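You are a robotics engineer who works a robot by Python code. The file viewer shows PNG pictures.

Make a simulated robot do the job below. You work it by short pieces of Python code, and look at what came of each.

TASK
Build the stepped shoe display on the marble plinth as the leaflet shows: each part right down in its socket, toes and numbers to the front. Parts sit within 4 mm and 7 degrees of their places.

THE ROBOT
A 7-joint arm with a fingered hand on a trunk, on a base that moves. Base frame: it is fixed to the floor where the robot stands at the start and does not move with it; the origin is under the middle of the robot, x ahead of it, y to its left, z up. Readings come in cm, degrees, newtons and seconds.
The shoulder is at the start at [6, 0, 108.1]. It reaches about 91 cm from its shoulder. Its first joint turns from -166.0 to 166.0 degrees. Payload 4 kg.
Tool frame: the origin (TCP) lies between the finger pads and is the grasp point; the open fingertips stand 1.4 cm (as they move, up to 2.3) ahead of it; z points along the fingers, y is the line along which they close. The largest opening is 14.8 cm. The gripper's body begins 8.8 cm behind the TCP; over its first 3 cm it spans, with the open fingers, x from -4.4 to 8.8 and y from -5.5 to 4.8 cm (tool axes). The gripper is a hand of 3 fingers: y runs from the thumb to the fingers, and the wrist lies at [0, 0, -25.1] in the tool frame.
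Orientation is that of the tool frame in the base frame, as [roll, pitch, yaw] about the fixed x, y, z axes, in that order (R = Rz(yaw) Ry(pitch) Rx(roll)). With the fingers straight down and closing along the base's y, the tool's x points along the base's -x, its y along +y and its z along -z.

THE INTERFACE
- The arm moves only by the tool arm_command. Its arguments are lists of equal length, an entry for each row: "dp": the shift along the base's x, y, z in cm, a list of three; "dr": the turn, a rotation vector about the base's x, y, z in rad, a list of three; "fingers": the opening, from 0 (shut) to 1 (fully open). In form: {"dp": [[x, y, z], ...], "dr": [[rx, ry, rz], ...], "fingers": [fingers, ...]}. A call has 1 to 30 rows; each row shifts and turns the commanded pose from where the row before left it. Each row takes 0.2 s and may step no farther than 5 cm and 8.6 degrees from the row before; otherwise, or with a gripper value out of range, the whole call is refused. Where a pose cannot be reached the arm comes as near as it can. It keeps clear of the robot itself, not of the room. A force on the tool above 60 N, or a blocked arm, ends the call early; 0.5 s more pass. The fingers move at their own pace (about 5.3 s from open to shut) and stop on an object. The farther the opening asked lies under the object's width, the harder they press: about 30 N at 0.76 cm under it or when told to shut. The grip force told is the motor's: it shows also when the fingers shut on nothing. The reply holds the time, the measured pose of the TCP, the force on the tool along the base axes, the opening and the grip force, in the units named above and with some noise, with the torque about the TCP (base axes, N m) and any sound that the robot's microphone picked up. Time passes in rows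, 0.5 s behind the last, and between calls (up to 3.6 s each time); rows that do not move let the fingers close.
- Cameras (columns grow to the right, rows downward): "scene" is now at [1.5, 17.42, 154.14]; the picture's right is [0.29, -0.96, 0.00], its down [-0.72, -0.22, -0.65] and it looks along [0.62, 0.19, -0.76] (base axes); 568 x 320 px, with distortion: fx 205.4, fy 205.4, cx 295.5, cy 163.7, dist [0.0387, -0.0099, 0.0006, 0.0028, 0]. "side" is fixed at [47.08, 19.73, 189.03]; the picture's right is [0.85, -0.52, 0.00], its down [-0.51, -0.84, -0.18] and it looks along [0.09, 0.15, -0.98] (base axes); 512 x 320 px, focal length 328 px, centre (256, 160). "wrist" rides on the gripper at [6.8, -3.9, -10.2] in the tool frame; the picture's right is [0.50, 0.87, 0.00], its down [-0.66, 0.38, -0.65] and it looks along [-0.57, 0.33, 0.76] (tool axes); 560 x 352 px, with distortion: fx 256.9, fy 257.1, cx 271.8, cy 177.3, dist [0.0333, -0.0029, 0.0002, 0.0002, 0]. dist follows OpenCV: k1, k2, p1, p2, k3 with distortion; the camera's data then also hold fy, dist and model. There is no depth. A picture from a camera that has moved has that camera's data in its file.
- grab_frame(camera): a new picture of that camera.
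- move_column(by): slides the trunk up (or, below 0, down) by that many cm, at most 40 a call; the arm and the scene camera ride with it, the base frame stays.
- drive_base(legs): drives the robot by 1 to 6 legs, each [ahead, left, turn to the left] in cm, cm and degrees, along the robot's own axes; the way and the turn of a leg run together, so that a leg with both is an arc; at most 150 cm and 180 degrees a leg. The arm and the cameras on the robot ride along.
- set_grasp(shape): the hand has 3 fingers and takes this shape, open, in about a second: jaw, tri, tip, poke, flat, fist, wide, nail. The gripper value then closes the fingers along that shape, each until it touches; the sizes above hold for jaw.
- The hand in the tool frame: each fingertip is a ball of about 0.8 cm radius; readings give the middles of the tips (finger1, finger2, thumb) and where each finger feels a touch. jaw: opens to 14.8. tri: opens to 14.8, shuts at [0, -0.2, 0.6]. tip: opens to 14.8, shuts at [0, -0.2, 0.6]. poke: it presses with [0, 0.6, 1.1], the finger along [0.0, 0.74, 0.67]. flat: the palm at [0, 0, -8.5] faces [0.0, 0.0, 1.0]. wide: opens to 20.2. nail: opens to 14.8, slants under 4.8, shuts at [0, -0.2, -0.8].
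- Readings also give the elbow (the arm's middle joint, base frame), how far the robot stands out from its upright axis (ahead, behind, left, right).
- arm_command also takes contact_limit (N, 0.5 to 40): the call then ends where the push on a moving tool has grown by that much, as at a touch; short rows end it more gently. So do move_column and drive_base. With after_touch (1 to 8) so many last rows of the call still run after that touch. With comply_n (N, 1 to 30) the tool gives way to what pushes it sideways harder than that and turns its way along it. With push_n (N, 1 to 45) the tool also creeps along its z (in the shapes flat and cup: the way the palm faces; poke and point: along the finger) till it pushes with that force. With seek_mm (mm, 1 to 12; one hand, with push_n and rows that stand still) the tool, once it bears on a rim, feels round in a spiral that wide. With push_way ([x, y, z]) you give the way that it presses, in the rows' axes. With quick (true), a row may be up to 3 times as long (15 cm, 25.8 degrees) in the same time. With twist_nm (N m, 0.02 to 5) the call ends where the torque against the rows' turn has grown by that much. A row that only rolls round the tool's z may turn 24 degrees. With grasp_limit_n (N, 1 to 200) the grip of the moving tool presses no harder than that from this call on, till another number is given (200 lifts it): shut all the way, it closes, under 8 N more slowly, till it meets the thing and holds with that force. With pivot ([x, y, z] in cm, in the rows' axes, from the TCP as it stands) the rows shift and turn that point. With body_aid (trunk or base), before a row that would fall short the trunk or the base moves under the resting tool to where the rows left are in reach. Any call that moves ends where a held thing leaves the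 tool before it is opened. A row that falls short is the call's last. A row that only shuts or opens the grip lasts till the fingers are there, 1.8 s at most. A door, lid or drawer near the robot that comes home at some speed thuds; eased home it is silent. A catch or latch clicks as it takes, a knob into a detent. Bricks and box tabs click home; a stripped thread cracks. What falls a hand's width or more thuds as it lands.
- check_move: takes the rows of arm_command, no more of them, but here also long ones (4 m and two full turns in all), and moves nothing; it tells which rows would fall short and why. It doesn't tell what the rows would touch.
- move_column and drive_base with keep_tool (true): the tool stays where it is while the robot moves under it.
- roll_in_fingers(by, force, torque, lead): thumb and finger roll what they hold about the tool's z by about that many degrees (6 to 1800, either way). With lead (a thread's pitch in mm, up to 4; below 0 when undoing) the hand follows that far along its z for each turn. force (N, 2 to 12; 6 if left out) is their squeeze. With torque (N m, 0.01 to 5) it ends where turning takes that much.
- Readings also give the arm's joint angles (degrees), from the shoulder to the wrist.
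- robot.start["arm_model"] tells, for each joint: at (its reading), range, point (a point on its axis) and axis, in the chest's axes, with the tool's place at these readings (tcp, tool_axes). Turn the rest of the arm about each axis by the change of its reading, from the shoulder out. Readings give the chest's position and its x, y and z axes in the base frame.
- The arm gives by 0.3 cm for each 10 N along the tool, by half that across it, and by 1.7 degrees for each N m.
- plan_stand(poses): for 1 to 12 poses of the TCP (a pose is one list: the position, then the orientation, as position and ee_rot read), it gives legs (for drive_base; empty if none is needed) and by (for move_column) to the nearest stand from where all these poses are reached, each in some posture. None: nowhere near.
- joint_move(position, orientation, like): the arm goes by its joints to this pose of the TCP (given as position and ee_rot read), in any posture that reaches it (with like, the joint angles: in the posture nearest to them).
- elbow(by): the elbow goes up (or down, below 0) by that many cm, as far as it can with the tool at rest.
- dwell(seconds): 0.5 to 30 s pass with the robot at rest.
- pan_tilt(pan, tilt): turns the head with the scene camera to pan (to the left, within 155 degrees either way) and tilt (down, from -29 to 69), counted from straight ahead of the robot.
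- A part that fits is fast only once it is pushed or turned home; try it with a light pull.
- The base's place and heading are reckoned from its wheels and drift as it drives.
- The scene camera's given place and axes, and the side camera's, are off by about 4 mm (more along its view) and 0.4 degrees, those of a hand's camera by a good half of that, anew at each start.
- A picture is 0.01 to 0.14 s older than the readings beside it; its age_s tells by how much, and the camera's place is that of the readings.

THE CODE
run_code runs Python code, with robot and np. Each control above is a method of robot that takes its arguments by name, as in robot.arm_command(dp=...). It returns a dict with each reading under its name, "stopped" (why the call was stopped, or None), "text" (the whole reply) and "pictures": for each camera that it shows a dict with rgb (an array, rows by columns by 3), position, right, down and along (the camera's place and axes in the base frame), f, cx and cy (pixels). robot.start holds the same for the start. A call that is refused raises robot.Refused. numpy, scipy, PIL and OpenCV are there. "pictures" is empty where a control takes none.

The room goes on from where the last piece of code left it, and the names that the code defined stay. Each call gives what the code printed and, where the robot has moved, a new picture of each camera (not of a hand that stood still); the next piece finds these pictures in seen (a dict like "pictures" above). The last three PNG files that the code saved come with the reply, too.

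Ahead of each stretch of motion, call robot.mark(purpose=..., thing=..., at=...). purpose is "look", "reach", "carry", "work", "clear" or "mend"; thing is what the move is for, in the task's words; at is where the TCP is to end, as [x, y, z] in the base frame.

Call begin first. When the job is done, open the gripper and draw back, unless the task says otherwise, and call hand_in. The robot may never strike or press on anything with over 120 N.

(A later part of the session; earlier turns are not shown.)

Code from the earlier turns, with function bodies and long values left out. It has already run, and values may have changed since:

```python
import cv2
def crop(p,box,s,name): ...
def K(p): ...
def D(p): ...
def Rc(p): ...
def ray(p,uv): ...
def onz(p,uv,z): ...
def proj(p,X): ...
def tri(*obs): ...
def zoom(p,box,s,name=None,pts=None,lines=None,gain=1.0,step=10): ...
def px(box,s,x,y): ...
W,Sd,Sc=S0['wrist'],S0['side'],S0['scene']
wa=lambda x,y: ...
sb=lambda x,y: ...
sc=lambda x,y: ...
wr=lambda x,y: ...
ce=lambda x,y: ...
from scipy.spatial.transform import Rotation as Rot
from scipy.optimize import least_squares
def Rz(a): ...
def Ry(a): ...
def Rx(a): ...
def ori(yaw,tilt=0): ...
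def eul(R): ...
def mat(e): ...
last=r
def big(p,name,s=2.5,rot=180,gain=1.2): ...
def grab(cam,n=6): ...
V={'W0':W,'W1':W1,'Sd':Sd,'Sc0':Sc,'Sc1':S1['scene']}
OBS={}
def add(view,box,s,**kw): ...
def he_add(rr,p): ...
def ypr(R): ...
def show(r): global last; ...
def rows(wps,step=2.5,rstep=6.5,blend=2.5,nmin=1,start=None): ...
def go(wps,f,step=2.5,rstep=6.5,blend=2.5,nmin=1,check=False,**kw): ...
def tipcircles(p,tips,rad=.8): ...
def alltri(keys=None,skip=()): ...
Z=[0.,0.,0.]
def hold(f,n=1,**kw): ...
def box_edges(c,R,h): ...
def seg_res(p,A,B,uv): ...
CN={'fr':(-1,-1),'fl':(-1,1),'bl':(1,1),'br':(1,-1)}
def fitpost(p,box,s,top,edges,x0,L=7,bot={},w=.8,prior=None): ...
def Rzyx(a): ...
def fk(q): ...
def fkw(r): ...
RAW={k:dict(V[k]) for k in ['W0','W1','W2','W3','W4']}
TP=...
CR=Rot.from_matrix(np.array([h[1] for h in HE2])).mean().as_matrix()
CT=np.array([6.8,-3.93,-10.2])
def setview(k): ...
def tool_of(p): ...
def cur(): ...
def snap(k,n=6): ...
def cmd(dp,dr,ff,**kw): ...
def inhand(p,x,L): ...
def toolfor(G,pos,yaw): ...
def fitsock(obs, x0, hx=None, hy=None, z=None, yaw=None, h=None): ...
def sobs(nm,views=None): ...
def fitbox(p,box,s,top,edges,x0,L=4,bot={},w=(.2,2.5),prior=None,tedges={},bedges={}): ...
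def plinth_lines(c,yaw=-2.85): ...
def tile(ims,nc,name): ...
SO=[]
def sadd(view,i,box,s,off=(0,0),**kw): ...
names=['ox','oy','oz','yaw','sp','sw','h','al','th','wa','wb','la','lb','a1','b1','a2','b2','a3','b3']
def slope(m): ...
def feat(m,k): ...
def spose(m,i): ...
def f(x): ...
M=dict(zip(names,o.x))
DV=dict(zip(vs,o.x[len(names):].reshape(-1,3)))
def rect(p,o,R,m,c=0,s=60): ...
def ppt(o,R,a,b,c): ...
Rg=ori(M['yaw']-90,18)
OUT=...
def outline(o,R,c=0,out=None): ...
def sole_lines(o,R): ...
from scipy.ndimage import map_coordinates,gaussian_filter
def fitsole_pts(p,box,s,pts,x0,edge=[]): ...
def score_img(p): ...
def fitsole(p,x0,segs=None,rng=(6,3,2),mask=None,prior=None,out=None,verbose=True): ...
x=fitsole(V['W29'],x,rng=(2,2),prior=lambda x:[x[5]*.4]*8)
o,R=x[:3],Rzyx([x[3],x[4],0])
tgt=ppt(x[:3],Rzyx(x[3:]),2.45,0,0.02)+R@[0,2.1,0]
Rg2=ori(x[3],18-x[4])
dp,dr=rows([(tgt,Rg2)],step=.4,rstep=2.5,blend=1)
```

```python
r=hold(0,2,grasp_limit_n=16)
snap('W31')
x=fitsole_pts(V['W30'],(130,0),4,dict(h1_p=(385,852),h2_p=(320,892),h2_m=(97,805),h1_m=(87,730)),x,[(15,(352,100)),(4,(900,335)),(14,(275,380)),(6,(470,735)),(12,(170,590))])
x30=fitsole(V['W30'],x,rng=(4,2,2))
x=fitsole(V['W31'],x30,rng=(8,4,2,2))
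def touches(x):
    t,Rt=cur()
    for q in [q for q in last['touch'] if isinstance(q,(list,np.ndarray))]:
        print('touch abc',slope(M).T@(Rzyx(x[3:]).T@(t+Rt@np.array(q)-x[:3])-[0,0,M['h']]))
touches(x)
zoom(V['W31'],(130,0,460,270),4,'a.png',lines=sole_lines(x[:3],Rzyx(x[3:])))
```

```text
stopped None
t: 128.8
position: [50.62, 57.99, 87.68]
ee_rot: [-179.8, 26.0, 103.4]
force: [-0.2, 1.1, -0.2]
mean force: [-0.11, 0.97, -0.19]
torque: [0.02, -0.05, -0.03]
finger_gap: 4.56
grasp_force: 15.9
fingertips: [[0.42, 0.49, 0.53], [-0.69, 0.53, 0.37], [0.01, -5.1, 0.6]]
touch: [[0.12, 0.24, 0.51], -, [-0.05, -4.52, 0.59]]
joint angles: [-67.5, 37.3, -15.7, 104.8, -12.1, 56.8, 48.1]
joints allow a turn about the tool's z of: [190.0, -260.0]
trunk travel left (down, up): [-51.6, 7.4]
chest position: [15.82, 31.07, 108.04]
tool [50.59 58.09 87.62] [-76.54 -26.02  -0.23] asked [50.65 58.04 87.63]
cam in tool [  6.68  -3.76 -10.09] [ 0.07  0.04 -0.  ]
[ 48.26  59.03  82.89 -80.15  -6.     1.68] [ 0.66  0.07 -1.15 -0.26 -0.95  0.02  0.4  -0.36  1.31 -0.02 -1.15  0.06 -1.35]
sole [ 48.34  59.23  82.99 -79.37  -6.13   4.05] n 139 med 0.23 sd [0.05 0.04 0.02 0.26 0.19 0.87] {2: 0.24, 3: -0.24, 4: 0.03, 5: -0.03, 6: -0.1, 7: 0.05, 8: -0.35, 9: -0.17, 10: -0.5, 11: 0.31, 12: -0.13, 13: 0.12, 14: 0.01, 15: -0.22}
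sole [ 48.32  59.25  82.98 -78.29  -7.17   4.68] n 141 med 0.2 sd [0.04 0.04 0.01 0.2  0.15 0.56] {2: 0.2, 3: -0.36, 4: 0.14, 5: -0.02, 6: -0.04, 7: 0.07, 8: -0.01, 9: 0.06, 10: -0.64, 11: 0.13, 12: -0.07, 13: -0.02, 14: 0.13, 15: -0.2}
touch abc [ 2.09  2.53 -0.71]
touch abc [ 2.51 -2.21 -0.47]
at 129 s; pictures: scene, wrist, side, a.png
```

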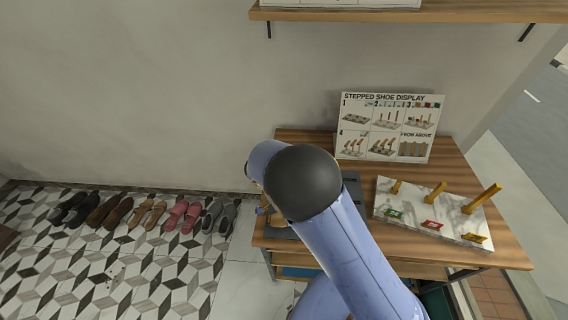

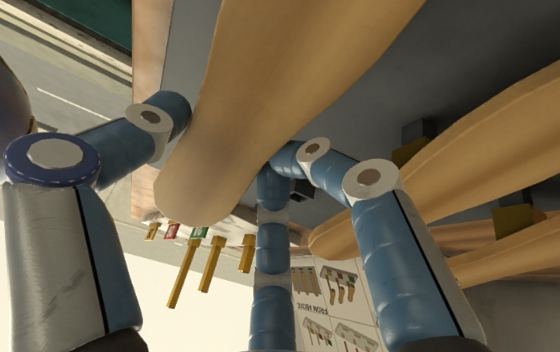

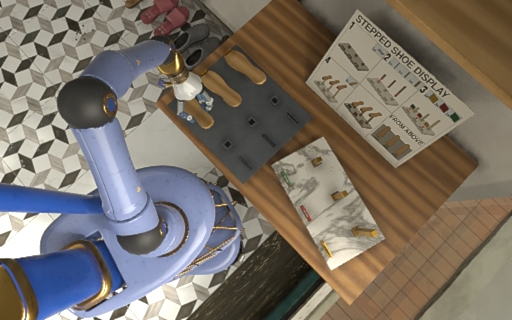

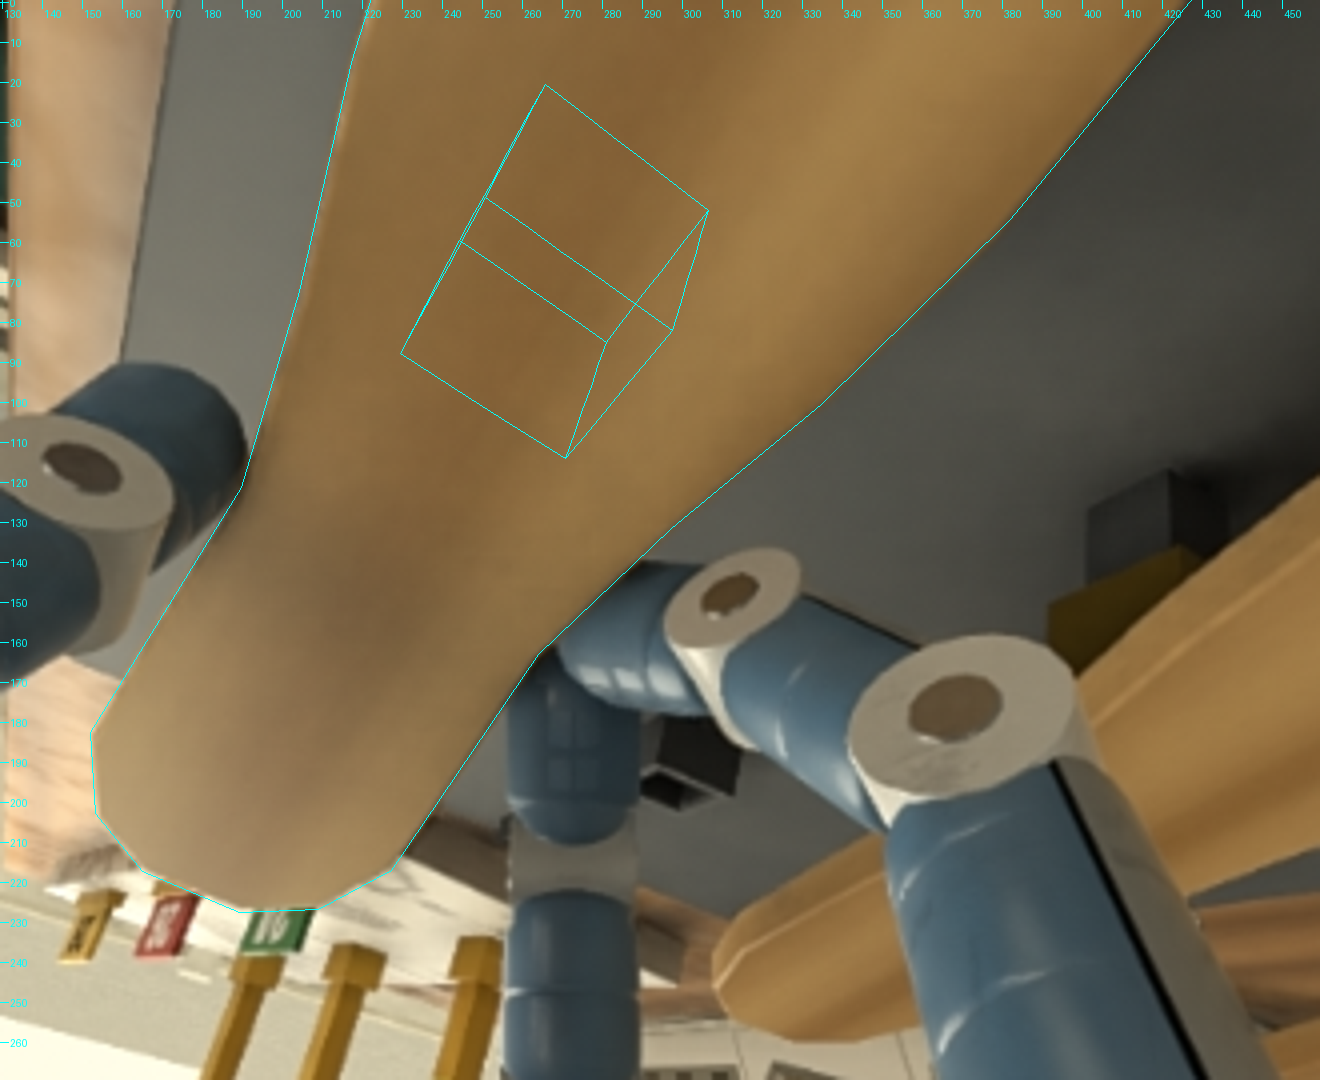

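```python
def ol3(x,c,out):
    q=np.r_[out,(out*[1,-1])[::-1]];P=np.c_[q,np.full(len(q),c)]@slope(M).T+[0,0,M['h']]
    return x[:3]+P@Rzyx(x[3:]).T
def sole_obs(p,x,rg,out,A=None):
    A=score_img(p) if A is None else A
    R=Rzyx(x[3:]);ol=ol3(x,-.04,out);lo=ol3(x,-M['th'],out);obs=[]
    for i in range(1,len(ol)-2):
        nrm=np.cross(R@slope(M)[:,2],ol[i+1]-ol[i]);nrm/=np.linalg.norm(nrm);low=nrm@(p['position']-ol[i])>0
        P=lo if low else ol
        for t in np.linspace(.12,.88,max(3,int(np.linalg.norm(P[i+1]-P[i])/.2))):
            X=P[i]+(P[i+1]-P[i])*t
            if (X-p['position'])@p['along']<3: continue
            a,b,c_=proj(p,[X,X+(P[i+1]-P[i])*.01,X+nrm*.05])
            if not(4<a[0]<555 and 4<a[1]<347): continue
            d=(b-a)/np.linalg.norm(b-a);nn=np.array([d[1],-d[0]]);nn*=np.sign(nn@(c_-a));ss=np.arange(-rg-2.5,rg+2.51,.125)
            pr=np.array([map_coordinates(A[...,c],[a[1]+ss*nn[1],a[0]+ss*nn[0]],order=1,mode='nearest') for c in range(3)]).T
            g=np.linalg.norm(pr[24:-16]-pr[16:-24],axis=1);k=g.argmax();sm=ss[20:-20]
            if g[k]<7 or k==0 or k==len(g)-1: continue
            ins=pr[k+20-16]
            if not(ins[0]>ins[1]>ins[2] and ins[0]-ins[2]>.25*ins[0]): continue
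            w=np.clip(g-.6*g[k],0,None)*(abs(sm-sm[k])<1.5)
            obs.append((i,low,a+nn*(w@sm)/w.sum()))
    return np.array([ray(p,uv)[1] for _,_,uv in obs]),np.array([o[0] for o in obs]),np.array([o[1] for o in obs])
def sole_res(p,x,out,ob):
    ds,ii,ll=ob;ol=ol3(x,-.04,out)-p['position'];lo=ol3(x,-M['th'],out)-p['position']
    nn=np.where(ll[:,None],np.cross(lo[ii],lo[ii+1]),np.cross(ol[ii],ol[ii+1]));nn/=np.linalg.norm(nn,axis=1)[:,None]
    return (nn*ds).sum(1)*p['f']
def fitsole(p,x0,rng=(6,3,2),prior=None,verbose=True):
    x=np.array(x0,float);A=score_img(p)
    for rg in rng:
        ob=sole_obs(p,x,rg,OUT,A)
        o=least_squares(lambda x:np.r_[sole_res(p,x,OUT,ob),prior(x) if prior else []],x,loss='cauchy',f_scale=rg/5);x=o.x
    ii=ob[1]
    if verbose: print('sole',x,'n',len(ii),'med',np.round(np.median(abs(o.fun)),2),'sd',np.sqrt(np.diag(np.linalg.pinv(o.jac.T@o.jac)))*.5,{int(i):round(float(np.median(o.fun[:len(ii)][ii==i])),1) for i in set(ii)})
    return x
UP=[('W27',0),('W27',1),('W29',1),('W28',1),('W31',1),('W11',0),('W12',0),('W7',1),('W1',0),('W1',1)]
XS=[np.r_[spose(M,i)[0],M['yaw']-90,0,0] for v,i in UP]
OUT0=OUT.copy()
for rg in (4,2,2):
    obs=[sole_obs(V[v],xx,rg,OUT) for (v,i),xx in zip(UP,XS)]
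    def f(z):
        out=z[:20].reshape(10,2);T=z[20:].reshape(-1,4)
        e=[sole_res(V[v],np.r_[t,0,0],out,ob) for (v,i),t,ob in zip(UP,T,obs)]
        return np.concatenate(e+[(out-OUT0).ravel()*3]+[np.r_[(t[:3]-spose(M,i)[0]-DV.get(v,0))*(6 if v in DV else 1),(t[3]-M['yaw']+90)*1.5] for (v,i),t in zip(UP,T)])
    o=least_squares(f,np.r_[OUT.ravel(),np.array(XS)[:,:4].ravel()],loss='soft_l1',f_scale=.3)
    OUT=o.x[:20].reshape(10,2);XS=[np.r_[t,0,0] for t in o.x[20:].reshape(-1,4)]
print(OUT.T,np.median(abs(o.fun)))
for (v,i),xx in zip(UP,XS):
    print(v,i,xx[:3]-spose(M,i)[0],fitsole(V[v],xx,rng=(2,),verbose=False)-xx)
x=fitsole(V['W31'],x,rng=(3,2,2));touches(x)
```

```text
[[-9.3  -8.   -6.06 -4.1  -2.1  -0.08  2.28  6.99  8.55  9.35]
 [ 1.5   2.35  2.78  2.89  2.69  2.28  2.01  2.32  1.8   0.83]] 0.09383894639958372
W27 0 [ 0.05 -0.13 -0.09] [ 0.05 -0.   -0.04  0.1  -0.44  0.69]
W27 1 [-0.19  0.07  0.09] [ 0.07 -0.04 -0.03  0.11 -0.01  0.36]
W29 1 [-0.34  0.06  0.1 ] [ 0.14 -0.06 -0.05  0.05 -0.12  0.65]
W28 1 [-0.46  0.06  0.08] [ 0.24 -0.09 -0.1  -0.22 -0.47  1.02]
W31 1 [-0.47  0.18  0.08] [ 0.14 -0.09 -0.04  0.13 -0.02  0.53]
W11 0 [-0.02  0.01 -0.01] [-0.08  0.1  -0.12 -0.33  0.55 -0.75]
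W12 0 [-0.04 -0.01 -0.05] [-0.03  0.04 -0.05 -0.08  0.04 -0.2 ]
W7 1 [ 0.06 -0.    0.08] [-0.14  0.26 -0.22 -0.41  0.63 -1.  ]
W1 0 [-0.05  0.    0.02] [-0.05  0.06 -0.02 -0.05  0.62 -0.68]
W1 1 [-0.13 -0.07  0.07] [-0.    0.    0.02  0.06  0.02  0.16]
sole [ 48.37  59.    82.9  -78.69  -7.47   3.83] n 138 med 0.23 sd [0.05 0.06 0.02 0.24 0.13 0.69] {2: -0.6, 3: 0.0, 4: 0.3, 5: 0.3, 6: 0.3, 7: 0.0, 8: -0.2, 9: -0.6, 10: -0.5, 11: 0.3, 12: 0.1, 13: 0.0, 14: -0.1, 15: -0.1}
touch abc [ 1.91  2.5  -0.51]
touch abc [ 2.34 -2.24 -0.34]
at 129 s; pictures: none, as the robot has not moved
```

```python
CH={1:(15.77,31.08,108.03),2:(15.77,31.08,108.03),3:(15.77,31.08,108.03),4:(15.77,31.08,108.03),5:(15.83,31,108.14),6:(15.81,31.01,108.15),7:(15.82,31.02,108.18),8:(15.76,31.06,108.16),9:(15.7,30.95,108.03),10:(15.69,30.96,108.03),11:(15.7,30.98,108.05),12:(15.7,30.97,108),13:(15.7,30.96,108.03),14:(15.68,30.96,108.03),15:(15.7,30.97,107.99),16:(15.7,30.97,107.99),17:(15.7,30.97,108.06),18:(15.69,30.96,108.06),19:(15.7,30.97,107.99),20:(15.7,30.97,107.99),21:(15.7,30.96,108.08),22:(15.8,30.95,108.19),23:(15.82,30.95,108.15),24:(15.81,30.95,108.15),25:(15.83,31.03,108.04),26:(15.83,31.04,108.04),27:(15.82,31.06,108.04),28:(15.84,31.08,108.04),29:(15.83,31.04,108.04),30:(15.83,31.07,108.04),31:(15.82,31.07,108.04)}
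CPm=np.array([15.77,31.01,108.07])
for k,c in CH.items():
    k='W%d'%k;TP[k]=(TP[k][0]+CPm-c,TP[k][1]);setview(k)
def fkw(r):
    t,R=fk(r['joint angles']);CA=Rz(-0.19);c=CPm+[0,0,0 if abs(r['chest position'][2]-108.07)<.25 else r['chest position'][2]-108.07]
    return c+CA@t,Rot.from_matrix(CA@R).as_matrix()
print(cur()[0],TP['W31'][0])
tile([zoom(V['W15'],(150,235,335,345),6,gain=1.2),zoom(V['W23'],(160,195,345,345),6,gain=1.2)],1,'a.png')
tile([zoom(V['W17'],(175,190,325,340),6,gain=1.),zoom(V['W21'],(175,190,325,340),6,gain=1.)],2,'b.png')
tile([zoom(V['W27'],(140,165,320,340),5,gain=1.2),zoom(V['W31'],(140,165,320,340),5,gain=1.2)],2,'c.png')
a=V['Sd2']['rgb'].mean(2).astype(np.float32);V['Sd3']=grab('side',8);b=V['Sd3']['rgb'].mean(2).astype(np.float32)
for nm,(u0,v0,u1,v1) in dict(matbr=(280,100,320,135),matfr=(222,160,262,192),sole3=(225,45,270,88),plinth=(285,130,335,155)).items():
    for ref in (Sd['rgb'].mean(2).astype(np.float32),a):
        try: print(nm,cv2.findTransformECC(ref[v0:v1,u0:u1],b[v0:v1,u0:u1],np.eye(2,3,dtype=np.float32),cv2.MOTION_TRANSLATION)[1][:,2]*.33)
        except Exception as e: print(nm,'n/a')
```

```text
[50.54 58.03 87.66] [50.54 58.03 87.65]
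matbr [ 0.18 -0.4 ]
matbr [-0.02 -0.06]
matfr [ 0.15 -0.02]
matfr [2.95 3.61]
sole3 [0.02 0.2 ]
sole3 [-0.11  0.13]
plinth [ 0.04 -0.01]
plinth [-0. -0.]
at 129 s; pictures: a.png, b.png, c.png
```

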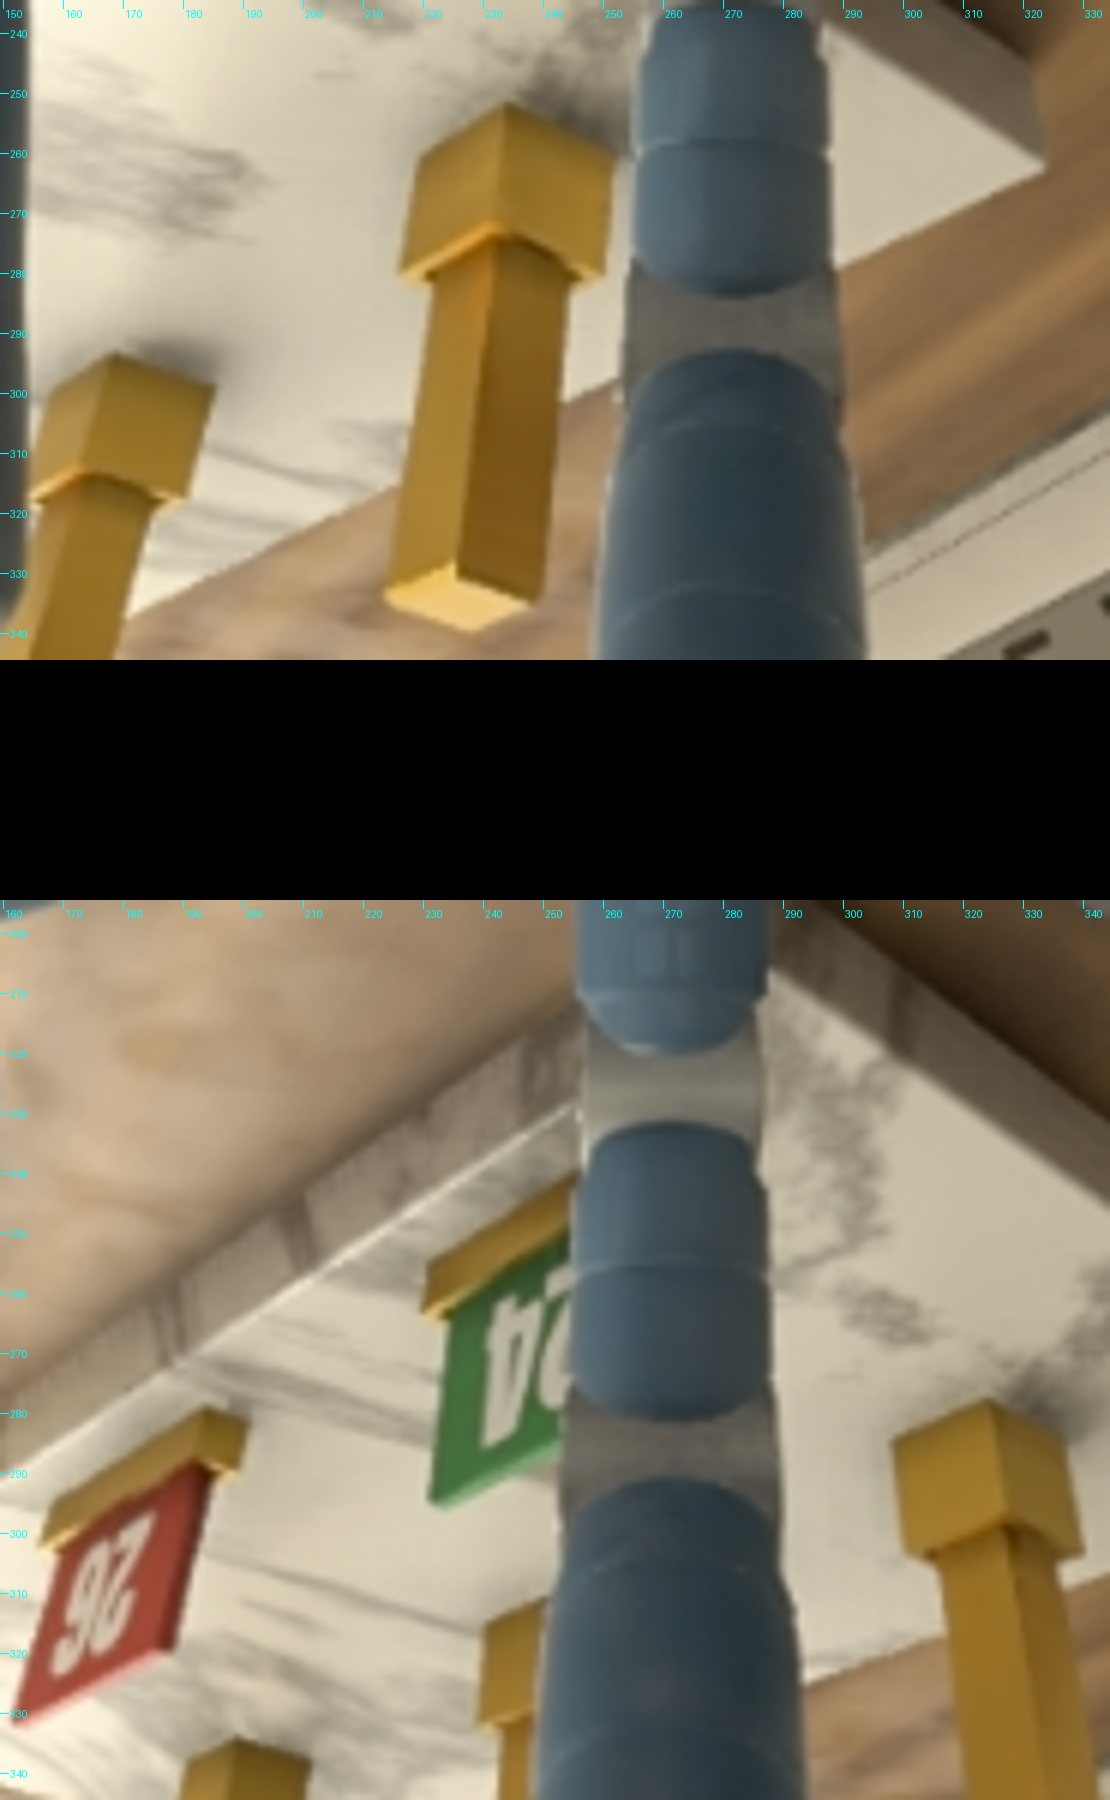

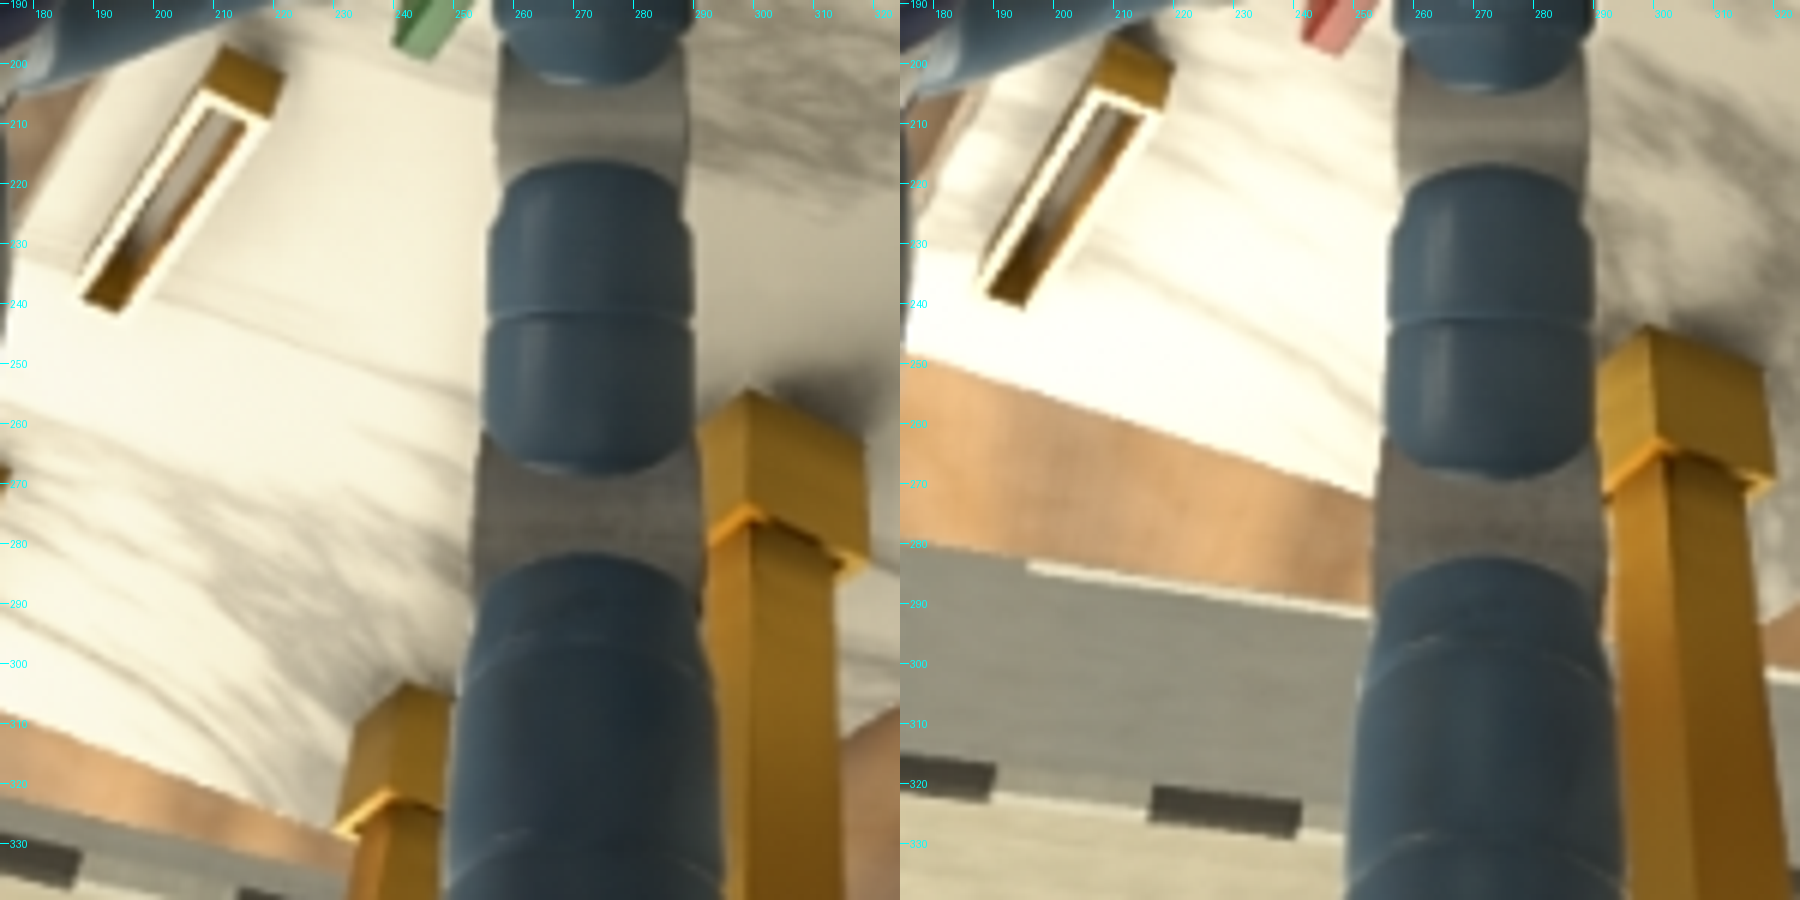

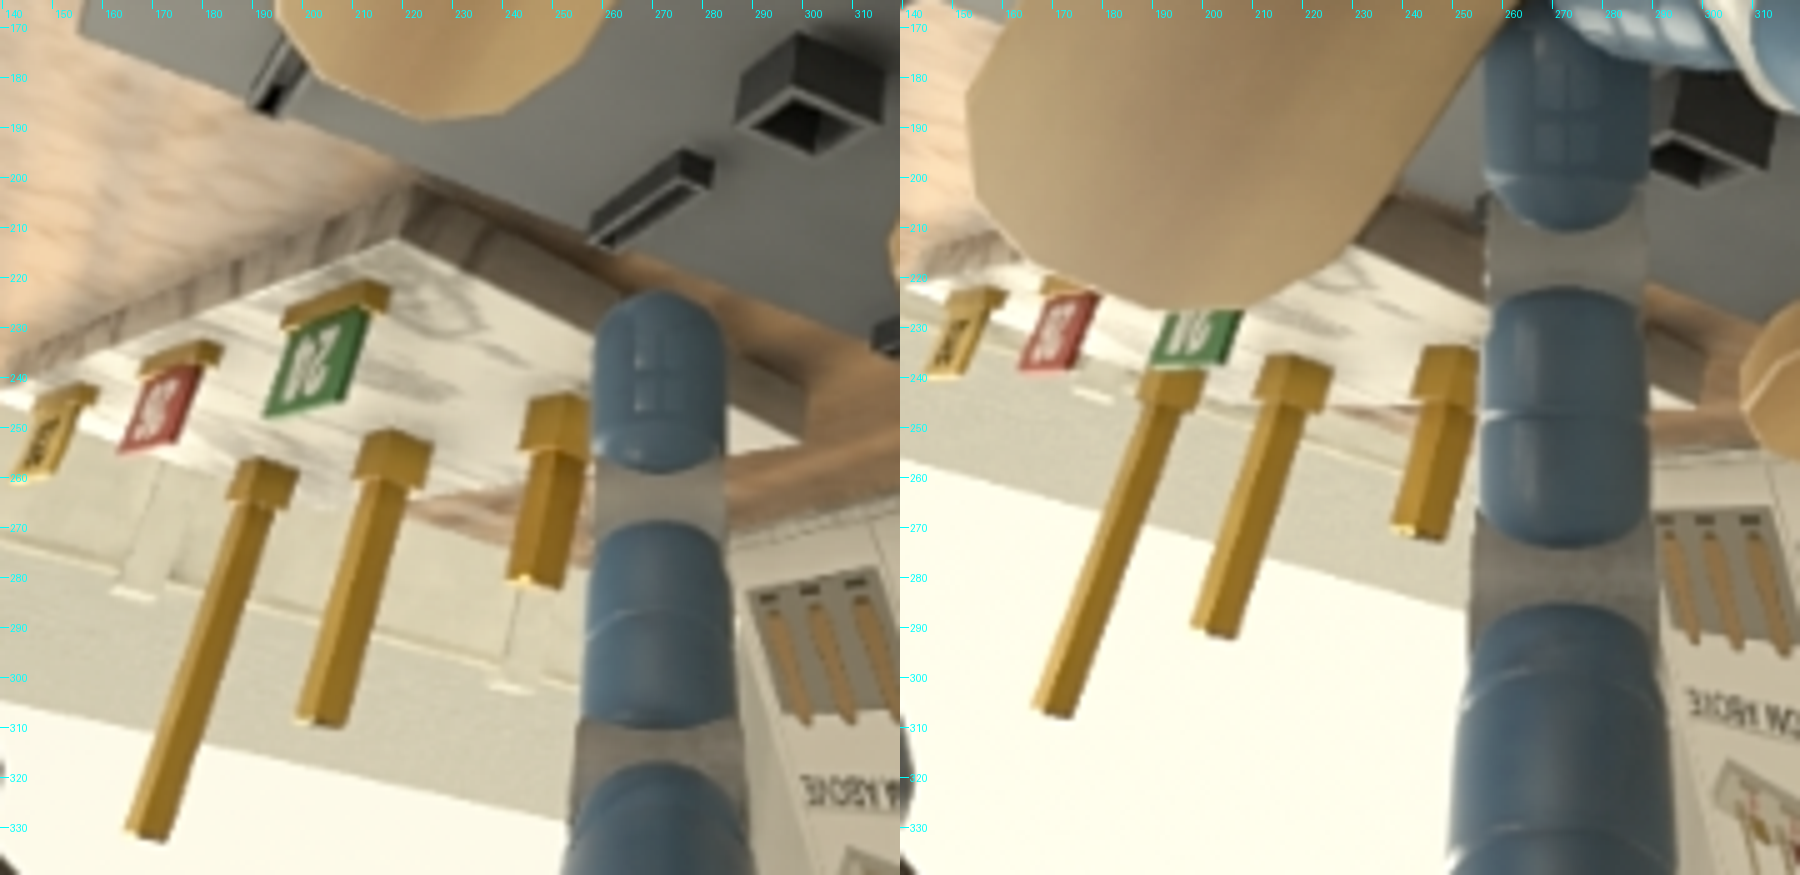

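```python
add('W15',(150,235),6,s1b_fl=(508,100),s1b_fr=(419,156),s1b_bl=(617,156),s1_fr=(399,274),s1_bl=(605,276),s2b_fl=(114,351),s2b_bl=(217,383),s2_bl=(187,500),s2_fr=(27,497),P1_fr=(383,600),P1_bl=(543,602),P1_fl=(456,560),P1_br=(470,633))
add('W23',(160,195),6,s1b_fl=(989,498),s1b_fr=(891,542),s1b_bl=(1066,539),s1_fr=(903,657),s1_bl=(1087,654),t2b_fl=(208,505),t2b_bl=(251,522),t2_fr=(37,648),t1b_fr=(427,367),t1_fr=(419,412),s3b_fl=(238,836),s3b_bl=(313,859),s2b_fr=(482,730),s2_fr=(477,827))
add('W17',(175,190),6,t2b_fl=(223,43),t2b_bl=(287,74),t2_fl=(200,87),t2_bl=(271,121),s2b_fl=(747,388),s2b_bl=(864,443),s2_bl=(871,565),s3b_fl=(405,680),s3_fr=(331,829))
add('W17',(200,60),8,t1_bl=(849,211),t1b_fl=(745,97))
add('W21',(175,190),6,t3b_fl=(212,35),t3b_bl=(276,68),t3_fl=(193,80),t3_bl=(262,113),s3b_fl=(749,323),s3b_bl=(862,368),s3_bl=(877,481))
add('W21',(200,60),8,t2_bl=(803,180),t2b_fl=(682,64));add('W25',(200,60),8,t3_bl=(851,187),t3b_fl=(724,70))
add('W27',(140,165),5,s1b_fl=(561,391),s1_fr=(519,450),s2b_fl=(387,427),s2b_bl=(434,441),s2_fr=(352,479),s2_bl=(423,488),s3b_bl=(300,467),s3_fr=(224,501),s3_bl=(287,508),P1_fr=(506,583),P1_bl=(563,588),P2_fr=(295,721),P2_bl=(345,727),P3_fr=(123,832),P3_bl=(166,843),t1b_fl=(366,278),t1_fr=(279,329))
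add('W31',(140,165),5,s1_fr=(512,400),s2_fr=(354,403),s2_bl=(422,413),s2b_bl=(435,366),s3_fr=(237,402),s3_bl=(297,409),P1_fr=(489,534),P1_bl=(544,541),P2_fr=(289,630),P2_bl=(336,640),P3_fr=(130,708),P3_bl=(172,719))
add('W6',(210,70),8,s1b_fr=(525,211),s1_fr=(546,351),s1b_br=(375,454),s1b_fl=(777,349))
add('W10',(210,60),8,s2b_fr=(488,53),s2_fr=(502,146),s2_fl=(728,276),s2_br=(367,366),s2b_br=(363,273))
add('W14',(230,45),7,s3b_fr=(289,32),s3_fr=(294,86),s3_fl=(457,189),s3_br=(195,264))
import re
PLN=['px','py','pz','pyaw','ps','sw','sh','tx','tw','tl','th','d1x','d1y','d2x','d2y','d3x','d3y']
pl0=[72.3,11.85,82.5,-2.8,12.5,1.2,2.2,-11.22,.53,2.84,.95,0,0,0,0,0,0]
def plfeat(q,k):
    m=re.match(r'([stP])([123])(b?)_(..)$',k);t,i,low,c=m.groups();i=int(i);y=(2-i)*q['ps'];cx,cy=CN[c]
    if t=='s': v=[cx*q['sw'],y+cy*q['sw'],0 if low else q['sh']]
    elif t=='t': v=[q['tx']+cx*q['tw'],y+cy*q['tl'],0 if low else q['th']]
    else: v=[cx*.8+q['d%dx'%i],y+cy*.8+q['d%dy'%i],2+5*i-.04]
    return np.array([q['px'],q['py'],q['pz']])+Rz(q['pyaw'])@v
PO=[(v,k,uv) for k,o in OBS.items() if re.match(r'[stP][123]b?_..$',k) for v,uv in o.items() if v!='W0']
FP=[k for k,o in OBS.items() if k.startswith(('sh_','ye_','gr_','re_','n28','hs_fr','ht_','hg','hy')) and len([v for v in o if v!='W0'])>1]
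FO=[(v,j,uv) for j,k in enumerate(FP) for v,uv in OBS[k].items() if v!='W0']
F0=np.array([tri(*[(V[v],uv) for v,uv in OBS[k].items() if v!='W0'])[0] for k in FP])
UP2=[('W27',0),('W27',1),('W11',0),('W12',0),('W7',1),('W1',0),('W1',1),('W2',1),('W3',1),('W3',0)]
EO=[]
for v,i in UP2:
    x0_=np.r_[spose(M,i)[0],M['yaw']-90,0,0]
    xx=fitsole(V[v],x0_,rng=(4,2),prior=lambda x:np.tile((x-x0_)*[1,1,1,.5,.5,.5],6),verbose=False);ds,ii,ll=sole_obs(V[v],xx,1.5,OUT);EO.append((ds@Rc(V[v]).T,ii,ll))
VS=sorted({o[0] for o in PO+FO+SO+UP2})
nrm_=lambda uv:cv2.undistortPoints(np.array([[uv]],float),K(W),D(W))[0,0]
UV=np.array([nrm_(o[-1]) for o in PO+FO+SO]);VI=np.array([vs_ for vs_ in map(VS.index,[o[0] for o in PO+FO+SO])])
OUT1=OUT.copy();M1=dict(M)
def unpack(z):
    a=np.split(z,np.cumsum([6,len(PLN),len(names),20,1,6*len(VS)]))
    return a[0],dict(zip(PLN,a[1])),dict(zip(names,a[2])),a[3].reshape(10,2),a[4][0],a[5].reshape(-1,6),a[6].reshape(-1,3)
def fba(z):
    mt,q,m,out,bias,dv,Fp=unpack(z)
    CRn=Rot.from_rotvec(np.radians(mt[3:])).as_matrix()@CR;dR=Rot.from_rotvec(np.radians(dv[:,3:])).as_matrix()
    Rt=np.array([dR[j]@TP[v][1] for j,v in enumerate(VS)]);pos=np.array([TP[v][0] for v in VS])+dv[:,:3]+Rt@(CT+mt[:3]);RC=CRn@Rt.transpose(0,2,1)
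    sp=[spose(m,i) for i in range(3)]
    X=np.array([plfeat(q,k) for v,k,uv in PO]+[Fp[j] for v,j,uv in FO]+[sp[i][0]+sp[i][1]@feat(m,k) for v,i,k,uv in SO])
    c=np.einsum('nij,nj->ni',RC[VI],X-pos[VI]);e=[((c[:,:2]/c[:,2:]-UV)*257/.35).ravel()]
    qq=np.r_[out,(out*[1,-1])[::-1]];sl=slope(m)
    for (v,i),(ds,ii,ll) in zip(UP2,EO):
        j=VS.index(v);L=[((np.c_[qq,np.full(20,c_)]@sl.T+[0,0,m['h']])@sp[i][1].T+sp[i][0]-pos[j])@RC[j].T for c_ in(-.04,-m['th'])]
        nn=np.where(ll[:,None],np.cross(L[1][ii],L[1][ii+1]),np.cross(L[0][ii],L[0][ii+1]));nn/=np.linalg.norm(nn,axis=1)[:,None]
        e.append(((nn*ds).sum(1)*257-bias)/.6)
    e+=[mt[:3]/.25,mt[3:]/.25,(dv[:,:3]/.05).ravel(),(dv[:,3:]/.06).ravel(),(out-OUT1).ravel()/.2,np.array([q[k] for k in PLN[-6:]])/.06,[(m['sp']-11)/.05]]
    return np.concatenate(e)
z0=np.r_[np.zeros(6),pl0,[M[k] for k in names],OUT.ravel(),0,np.zeros(6*len(VS)),F0.ravel()]
import time;t0=time.time();ob=least_squares(fba,z0,loss='soft_l1',f_scale=1.5,max_nfev=12,x_scale='jac');print(time.time()-t0,ob.cost,len(ob.fun))
sdv=np.sqrt(np.diag(np.linalg.inv(ob.jac.T@ob.jac)));U=unpack(ob.x);Us=unpack(sdv)
print('mount',U[0],Us[0])
for j in(1,2):print({k:(round(float(U[j][k]),2),round(float(Us[j][k]),2)) for k in U[j]})
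print(U[3].T,'bias',U[4]);print({v:np.round(d[:3],2).tolist() for v,d in zip(VS,U[5])},U[5].std(0))
```

```text
6.271014213562012 219.62805886339586 1926
mount [ 0.02 -0.    0.   -0.02 -0.01  0.08] [0.02 0.03 0.05 0.04 0.05 0.04]
{'px': (72.31, 0.03), 'py': (11.85, 0.03), 'pz': (82.51, 0.05), 'pyaw': (-2.59, 0.05), 'ps': (12.49, 0.01), 'sw': (1.21, 0.0), 'sh': (2.17, 0.01), 'tx': (-11.19, 0.02), 'tw': (0.52, 0.01), 'tl': (2.84, 0.01), 'th': (0.93, 0.02), 'd1x': (-0.0, 0.03), 'd1y': (0.02, 0.04), 'd2x': (-0.0, 0.04), 'd2y': (-0.01, 0.06), 'd3x': (-0.01, 0.05), 'd3y': (-0.01, 0.06)}
{'ox': (59.22, 0.03), 'oy': (61.59, 0.04), 'oz': (82.92, 0.03), 'yaw': (12.33, 0.06), 'sp': (11.05, 0.02), 'sw': (1.14, 0.01), 'h': (3.69, 0.02), 'al': (18.08, 0.06), 'th': (0.84, 0.01), 'wa': (2.32, 0.04), 'wb': (1.95, 0.01), 'la': (-8.85, 0.04), 'lb': (1.47, 0.01), 'a1': (7.0, 0.03), 'b1': (2.31, 0.01), 'a2': (8.53, 0.03), 'b2': (1.8, 0.01), 'a3': (9.36, 0.05), 'b3': (0.82, 0.02)}
[[-9.3  -8.01 -6.15 -4.18 -2.16 -0.17  2.26  6.96  8.51  9.29]
 [ 1.5   2.37  2.78  2.87  2.66  2.27  1.98  2.29  1.78  0.82]] bias -0.18953643203580411
{'W1': [0.01, 0.05, 0.05], 'W10': [-0.06, -0.0, -0.02], 'W11': [-0.01, -0.02, 0.02], 'W12': [-0.01, -0.03, -0.04], 'W13': [0.0, -0.01, 0.01], 'W14': [-0.1, -0.05, -0.03], 'W15': [0.03, 0.08, 0.01], 'W16': [0.03, -0.01, 0.01], 'W17': [-0.03, 0.03, 0.01], 'W2': [0.01, -0.01, 0.03], 'W21': [0.03, 0.1, -0.02], 'W23': [0.05, 0.01, 0.01], 'W25': [-0.01, 0.06, -0.01], 'W27': [0.02, 0.11, -0.02], 'W3': [0.01, 0.03, 0.01], 'W31': [-0.01, 0.01, -0.02], 'W4': [0.01, -0.03, -0.01], 'W5': [-0.02, -0.11, -0.02], 'W6': [0.02, -0.07, -0.02], 'W7': [0.0, 0.0, -0.03], 'W8': [0.06, -0.03, 0.02], 'W9': [-0.05, -0.03, -0.02]} [0.04 0.05 0.02 0.03 0.01 0.03]
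at 129 s; pictures: none, as the robot has not moved
```

```python
mt,PQ,M,OUT,BIAS=U[:5]
CT=CT+mt[:3];CR=Rot.from_rotvec(np.radians(mt[3:])).as_matrix()@CR
for k in RAW:setview(k)
_sr=sole_res
def sole_res(p,x,out,ob): return _sr(p,x,out,ob)-BIAS
POST=[np.array([PQ['px'],PQ['py'],PQ['pz']])+Rz(PQ['pyaw'])@[0,(1-i)*PQ['ps'],7+5*i] for i in range(3)];print(POST)
print('check on the untouched sole',fitsole(V['W27'],XS[0],rng=(3,2))-np.r_[spose(M,0)[0],M['yaw']-90,0,0])
x=fitsole(V['W31'],x,rng=(4,2,2));touches(x)
G=inhand(V['W31'],x,0);pc=x[:3]+Rzyx(x[3:])[:,2]*1.1
PY=PQ['pyaw']
w1=toolfor(G,[pc[0],pc[1],83.9],x[3]);w2=toolfor(G,[pc[0],pc[1],86.3],x[3]);w3=toolfor(G,[pc[0]+1.5,pc[1]-2.5,91],x[3]+4)
w4=toolfor(G,POST[0]+[-2,5,4.5],PY-6);w5=toolfor(G,POST[0]+[0,0,2.5],PY);w6=toolfor(G,POST[0]+[0,0,0.9],PY)
wp=[w1+(.4,),w2+(.7,),w3+(2,),w4+(3,),w5+(2,),w6+(1,)]
go(wp,0,check=True,blend=2);print(w6[0],ypr(w6[1]))
```

```text
[array([72.87, 24.32, 89.51]), array([72.31, 11.85, 94.51]), array([71.74, -0.62, 99.51])]
sole [ 48.46  59.13  82.91 -77.45  -0.14   1.06] n 142 med 0.05 sd [0.06 0.03 0.03 0.24 0.27 0.93] {2: -0.0, 3: -0.0, 4: -0.0, 5: 0.0, 6: -0.0, 7: 0.1, 8: 0.0, 9: -0.2, 10: 0.1, 11: 0.1, 12: 0.0, 13: -0.0, 14: 0.0}
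check on the untouched sole [ 0.04 -0.1  -0.    0.22 -0.14  1.06]
sole [ 48.3   58.99  83.   -78.44  -7.17   4.18] n 141 med 0.15 sd [0.04 0.04 0.02 0.21 0.14 0.59] {2: -0.1, 3: -0.1, 4: 0.1, 5: 0.3, 6: 0.0, 7: 0.0, 8: -0.1, 9: -0.6, 10: -0.5, 11: 0.2, 12: 0.0, 13: 0.1, 14: -0.1, 15: -0.3}
touch abc [ 1.93  2.52 -0.56]
touch abc [ 2.35 -2.22 -0.36]
bottom world [48.3  58.99 83.  ] in tool [ 3.35 -1.93  3.54]
25 every row is in reach
fingertips at the last pose, as now bent (base frame): [[74.7, 27.0, 94.1], [75.7, 27.0, 94.6], [75.1, 21.4, 94.5]]
[74.94 26.55 94.69] [  0.63 -18.67  -4.39]
at 129 s; pictures: scene, wrist, side
```

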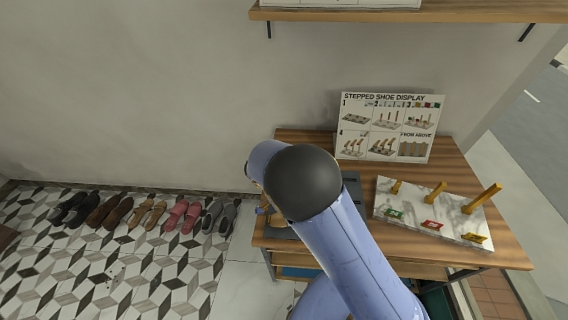

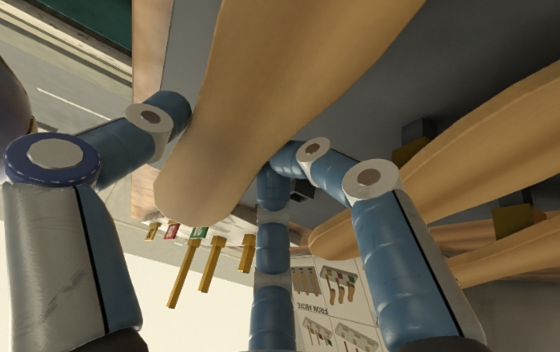

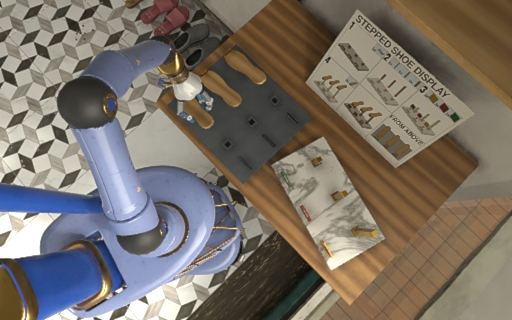

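```python
robot.mark(purpose='carry',thing='front sole',at=w6[0].tolist())
r=go(wp[:2],0,blend=1.5,rstep=3,contact_limit=6)
snap('W32')
def xpred(G):
    t,Rt=cur();return np.r_[t+Rt@G[0],Rot.from_matrix(Rt@G[1]).as_euler('ZYX',degrees=True)]
print(xpred(G));x=fitsole(V['W32'],xpred(G),rng=(12,6,3,2));touches(x);G=inhand(V['W32'],x,0)
zoom(V['W32'],(130,0,460,270),3,'a.png',lines=sole_lines(x[:3],Rzyx(x[3:])))
```

```text
stopped None
t: 131.0
position: [50.89, 57.58, 90.64]
ee_rot: [-175.8, 18.6, 104.9]
force: [0.6, 0.2, -0.6]
torque: [-0.04, -0.03, -0.01]
finger_gap: 4.56
grasp_force: 16.0
fingertips: [[0.42, 0.49, 0.53], [-0.69, 0.53, 0.37], [0.01, -5.1, 0.6]]
touch: [[0.2, 0.17, 0.5], -, [0.01, -4.57, 0.59]]
joint angles: [-60.7, 31.2, -12.9, 105.9, -7.4, 57.8, 39.1]
joints allow a turn about the tool's z of: [190.0, -260.0]
trunk travel left (down, up): [-51.6, 7.4]
chest position: [15.82, 31.05, 108.04]
tool [50.87 57.6  90.55] [-75.06 -18.57  -4.25] asked [50.86 57.65 90.58]
cam in tool [  6.67  -3.92 -10.1 ] [-0.1   0.07 -0.24]
[ 48.21  59.06  86.27 -78.24   0.11   0.12]
sole [ 48.28  58.63  86.05 -77.18  -5.36   0.58] n 142 med 0.19 sd [0.05 0.05 0.02 0.24 0.14 0.73] {2: -0.1, 3: -0.0, 4: 0.1, 5: 0.4, 6: -0.1, 7: 0.1, 8: -0.3, 9: -0.1, 10: 0.0, 11: 0.2, 12: 0.1, 13: 0.2, 14: -0.1, 15: -0.3}
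touch abc [ 1.84  2.46 -0.51]
touch abc [ 2.23 -2.26 -0.29]
bottom world [48.28 58.63 86.05] in tool [ 3.01 -1.95  3.9 ]
at 131 s; pictures: scene, wrist, side, a.png
```

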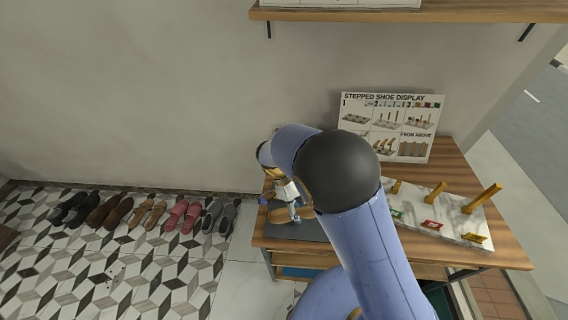

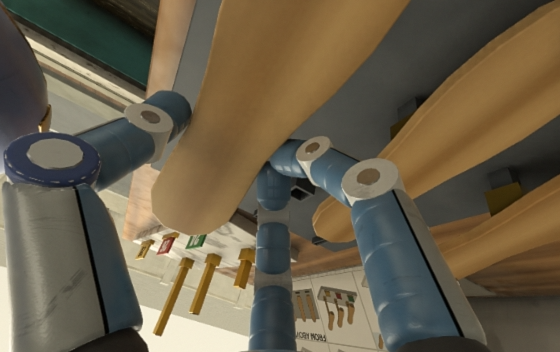

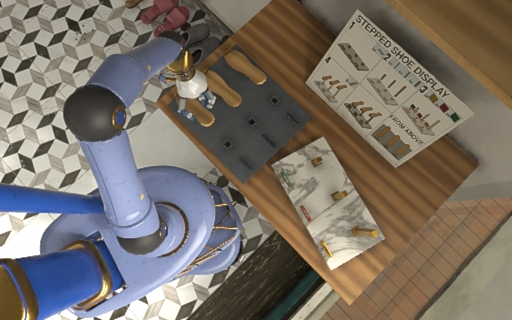

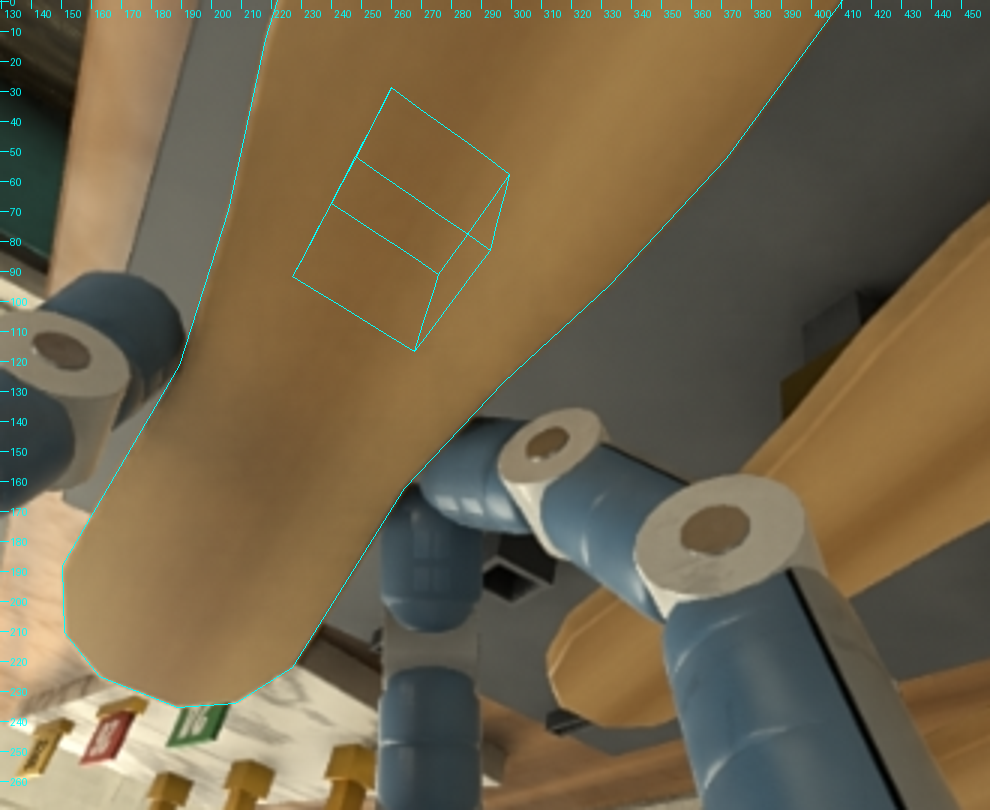

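```python
r=robot.dwell(seconds=1.0);show(r);snap('W33')
x=fitsole(V['W33'],xpred(G),rng=(12,6,3,2));touches(x);G=inhand(V['W33'],x,0)
```

```text
stopped None
t: 132.0
position: [50.9, 57.6, 90.62]
ee_rot: [-175.8, 18.6, 104.9]
force: [-0.1, -0.6, -0.6]
mean force: [0.11, 0.05, -1.02]
torque: [-0.04, -0.02, -0.01]
finger_gap: 4.58
grasp_force: 16.3
fingertips: [[0.42, 0.49, 0.53], [-0.69, 0.53, 0.37], [0.01, -5.1, 0.6]]
touch: [[0.24, 0.16, 0.42], -, [0.0, -4.55, 0.57]]
joint angles: [-60.7, 31.2, -12.9, 105.8, -7.4, 57.8, 39.2]
trunk travel left (down, up): [-51.6, 7.4]
chest position: [15.83, 31.06, 108.04]
cam in tool [  6.66  -3.96 -10.03] [-0.09  0.09 -0.08]
sole [ 48.35  58.7   86.07 -77.    -5.4    1.02] n 141 med 0.19 sd [0.05 0.04 0.02 0.24 0.14 0.7 ] {2: -0.1, 3: -0.1, 4: 0.1, 5: 0.2, 6: 0.0, 7: 0.0, 8: -0.3, 9: -0.1, 10: 0.0, 11: 0.2, 12: 0.1, 13: 0.1, 14: -0.1, 15: -0.2}
touch abc [ 1.82  2.46 -0.45]
touch abc [ 2.24 -2.23 -0.26]
bottom world [48.35 58.7  86.07] in tool [ 3.01 -1.94  3.91]
at 132 s; pictures: scene, wrist, side
```

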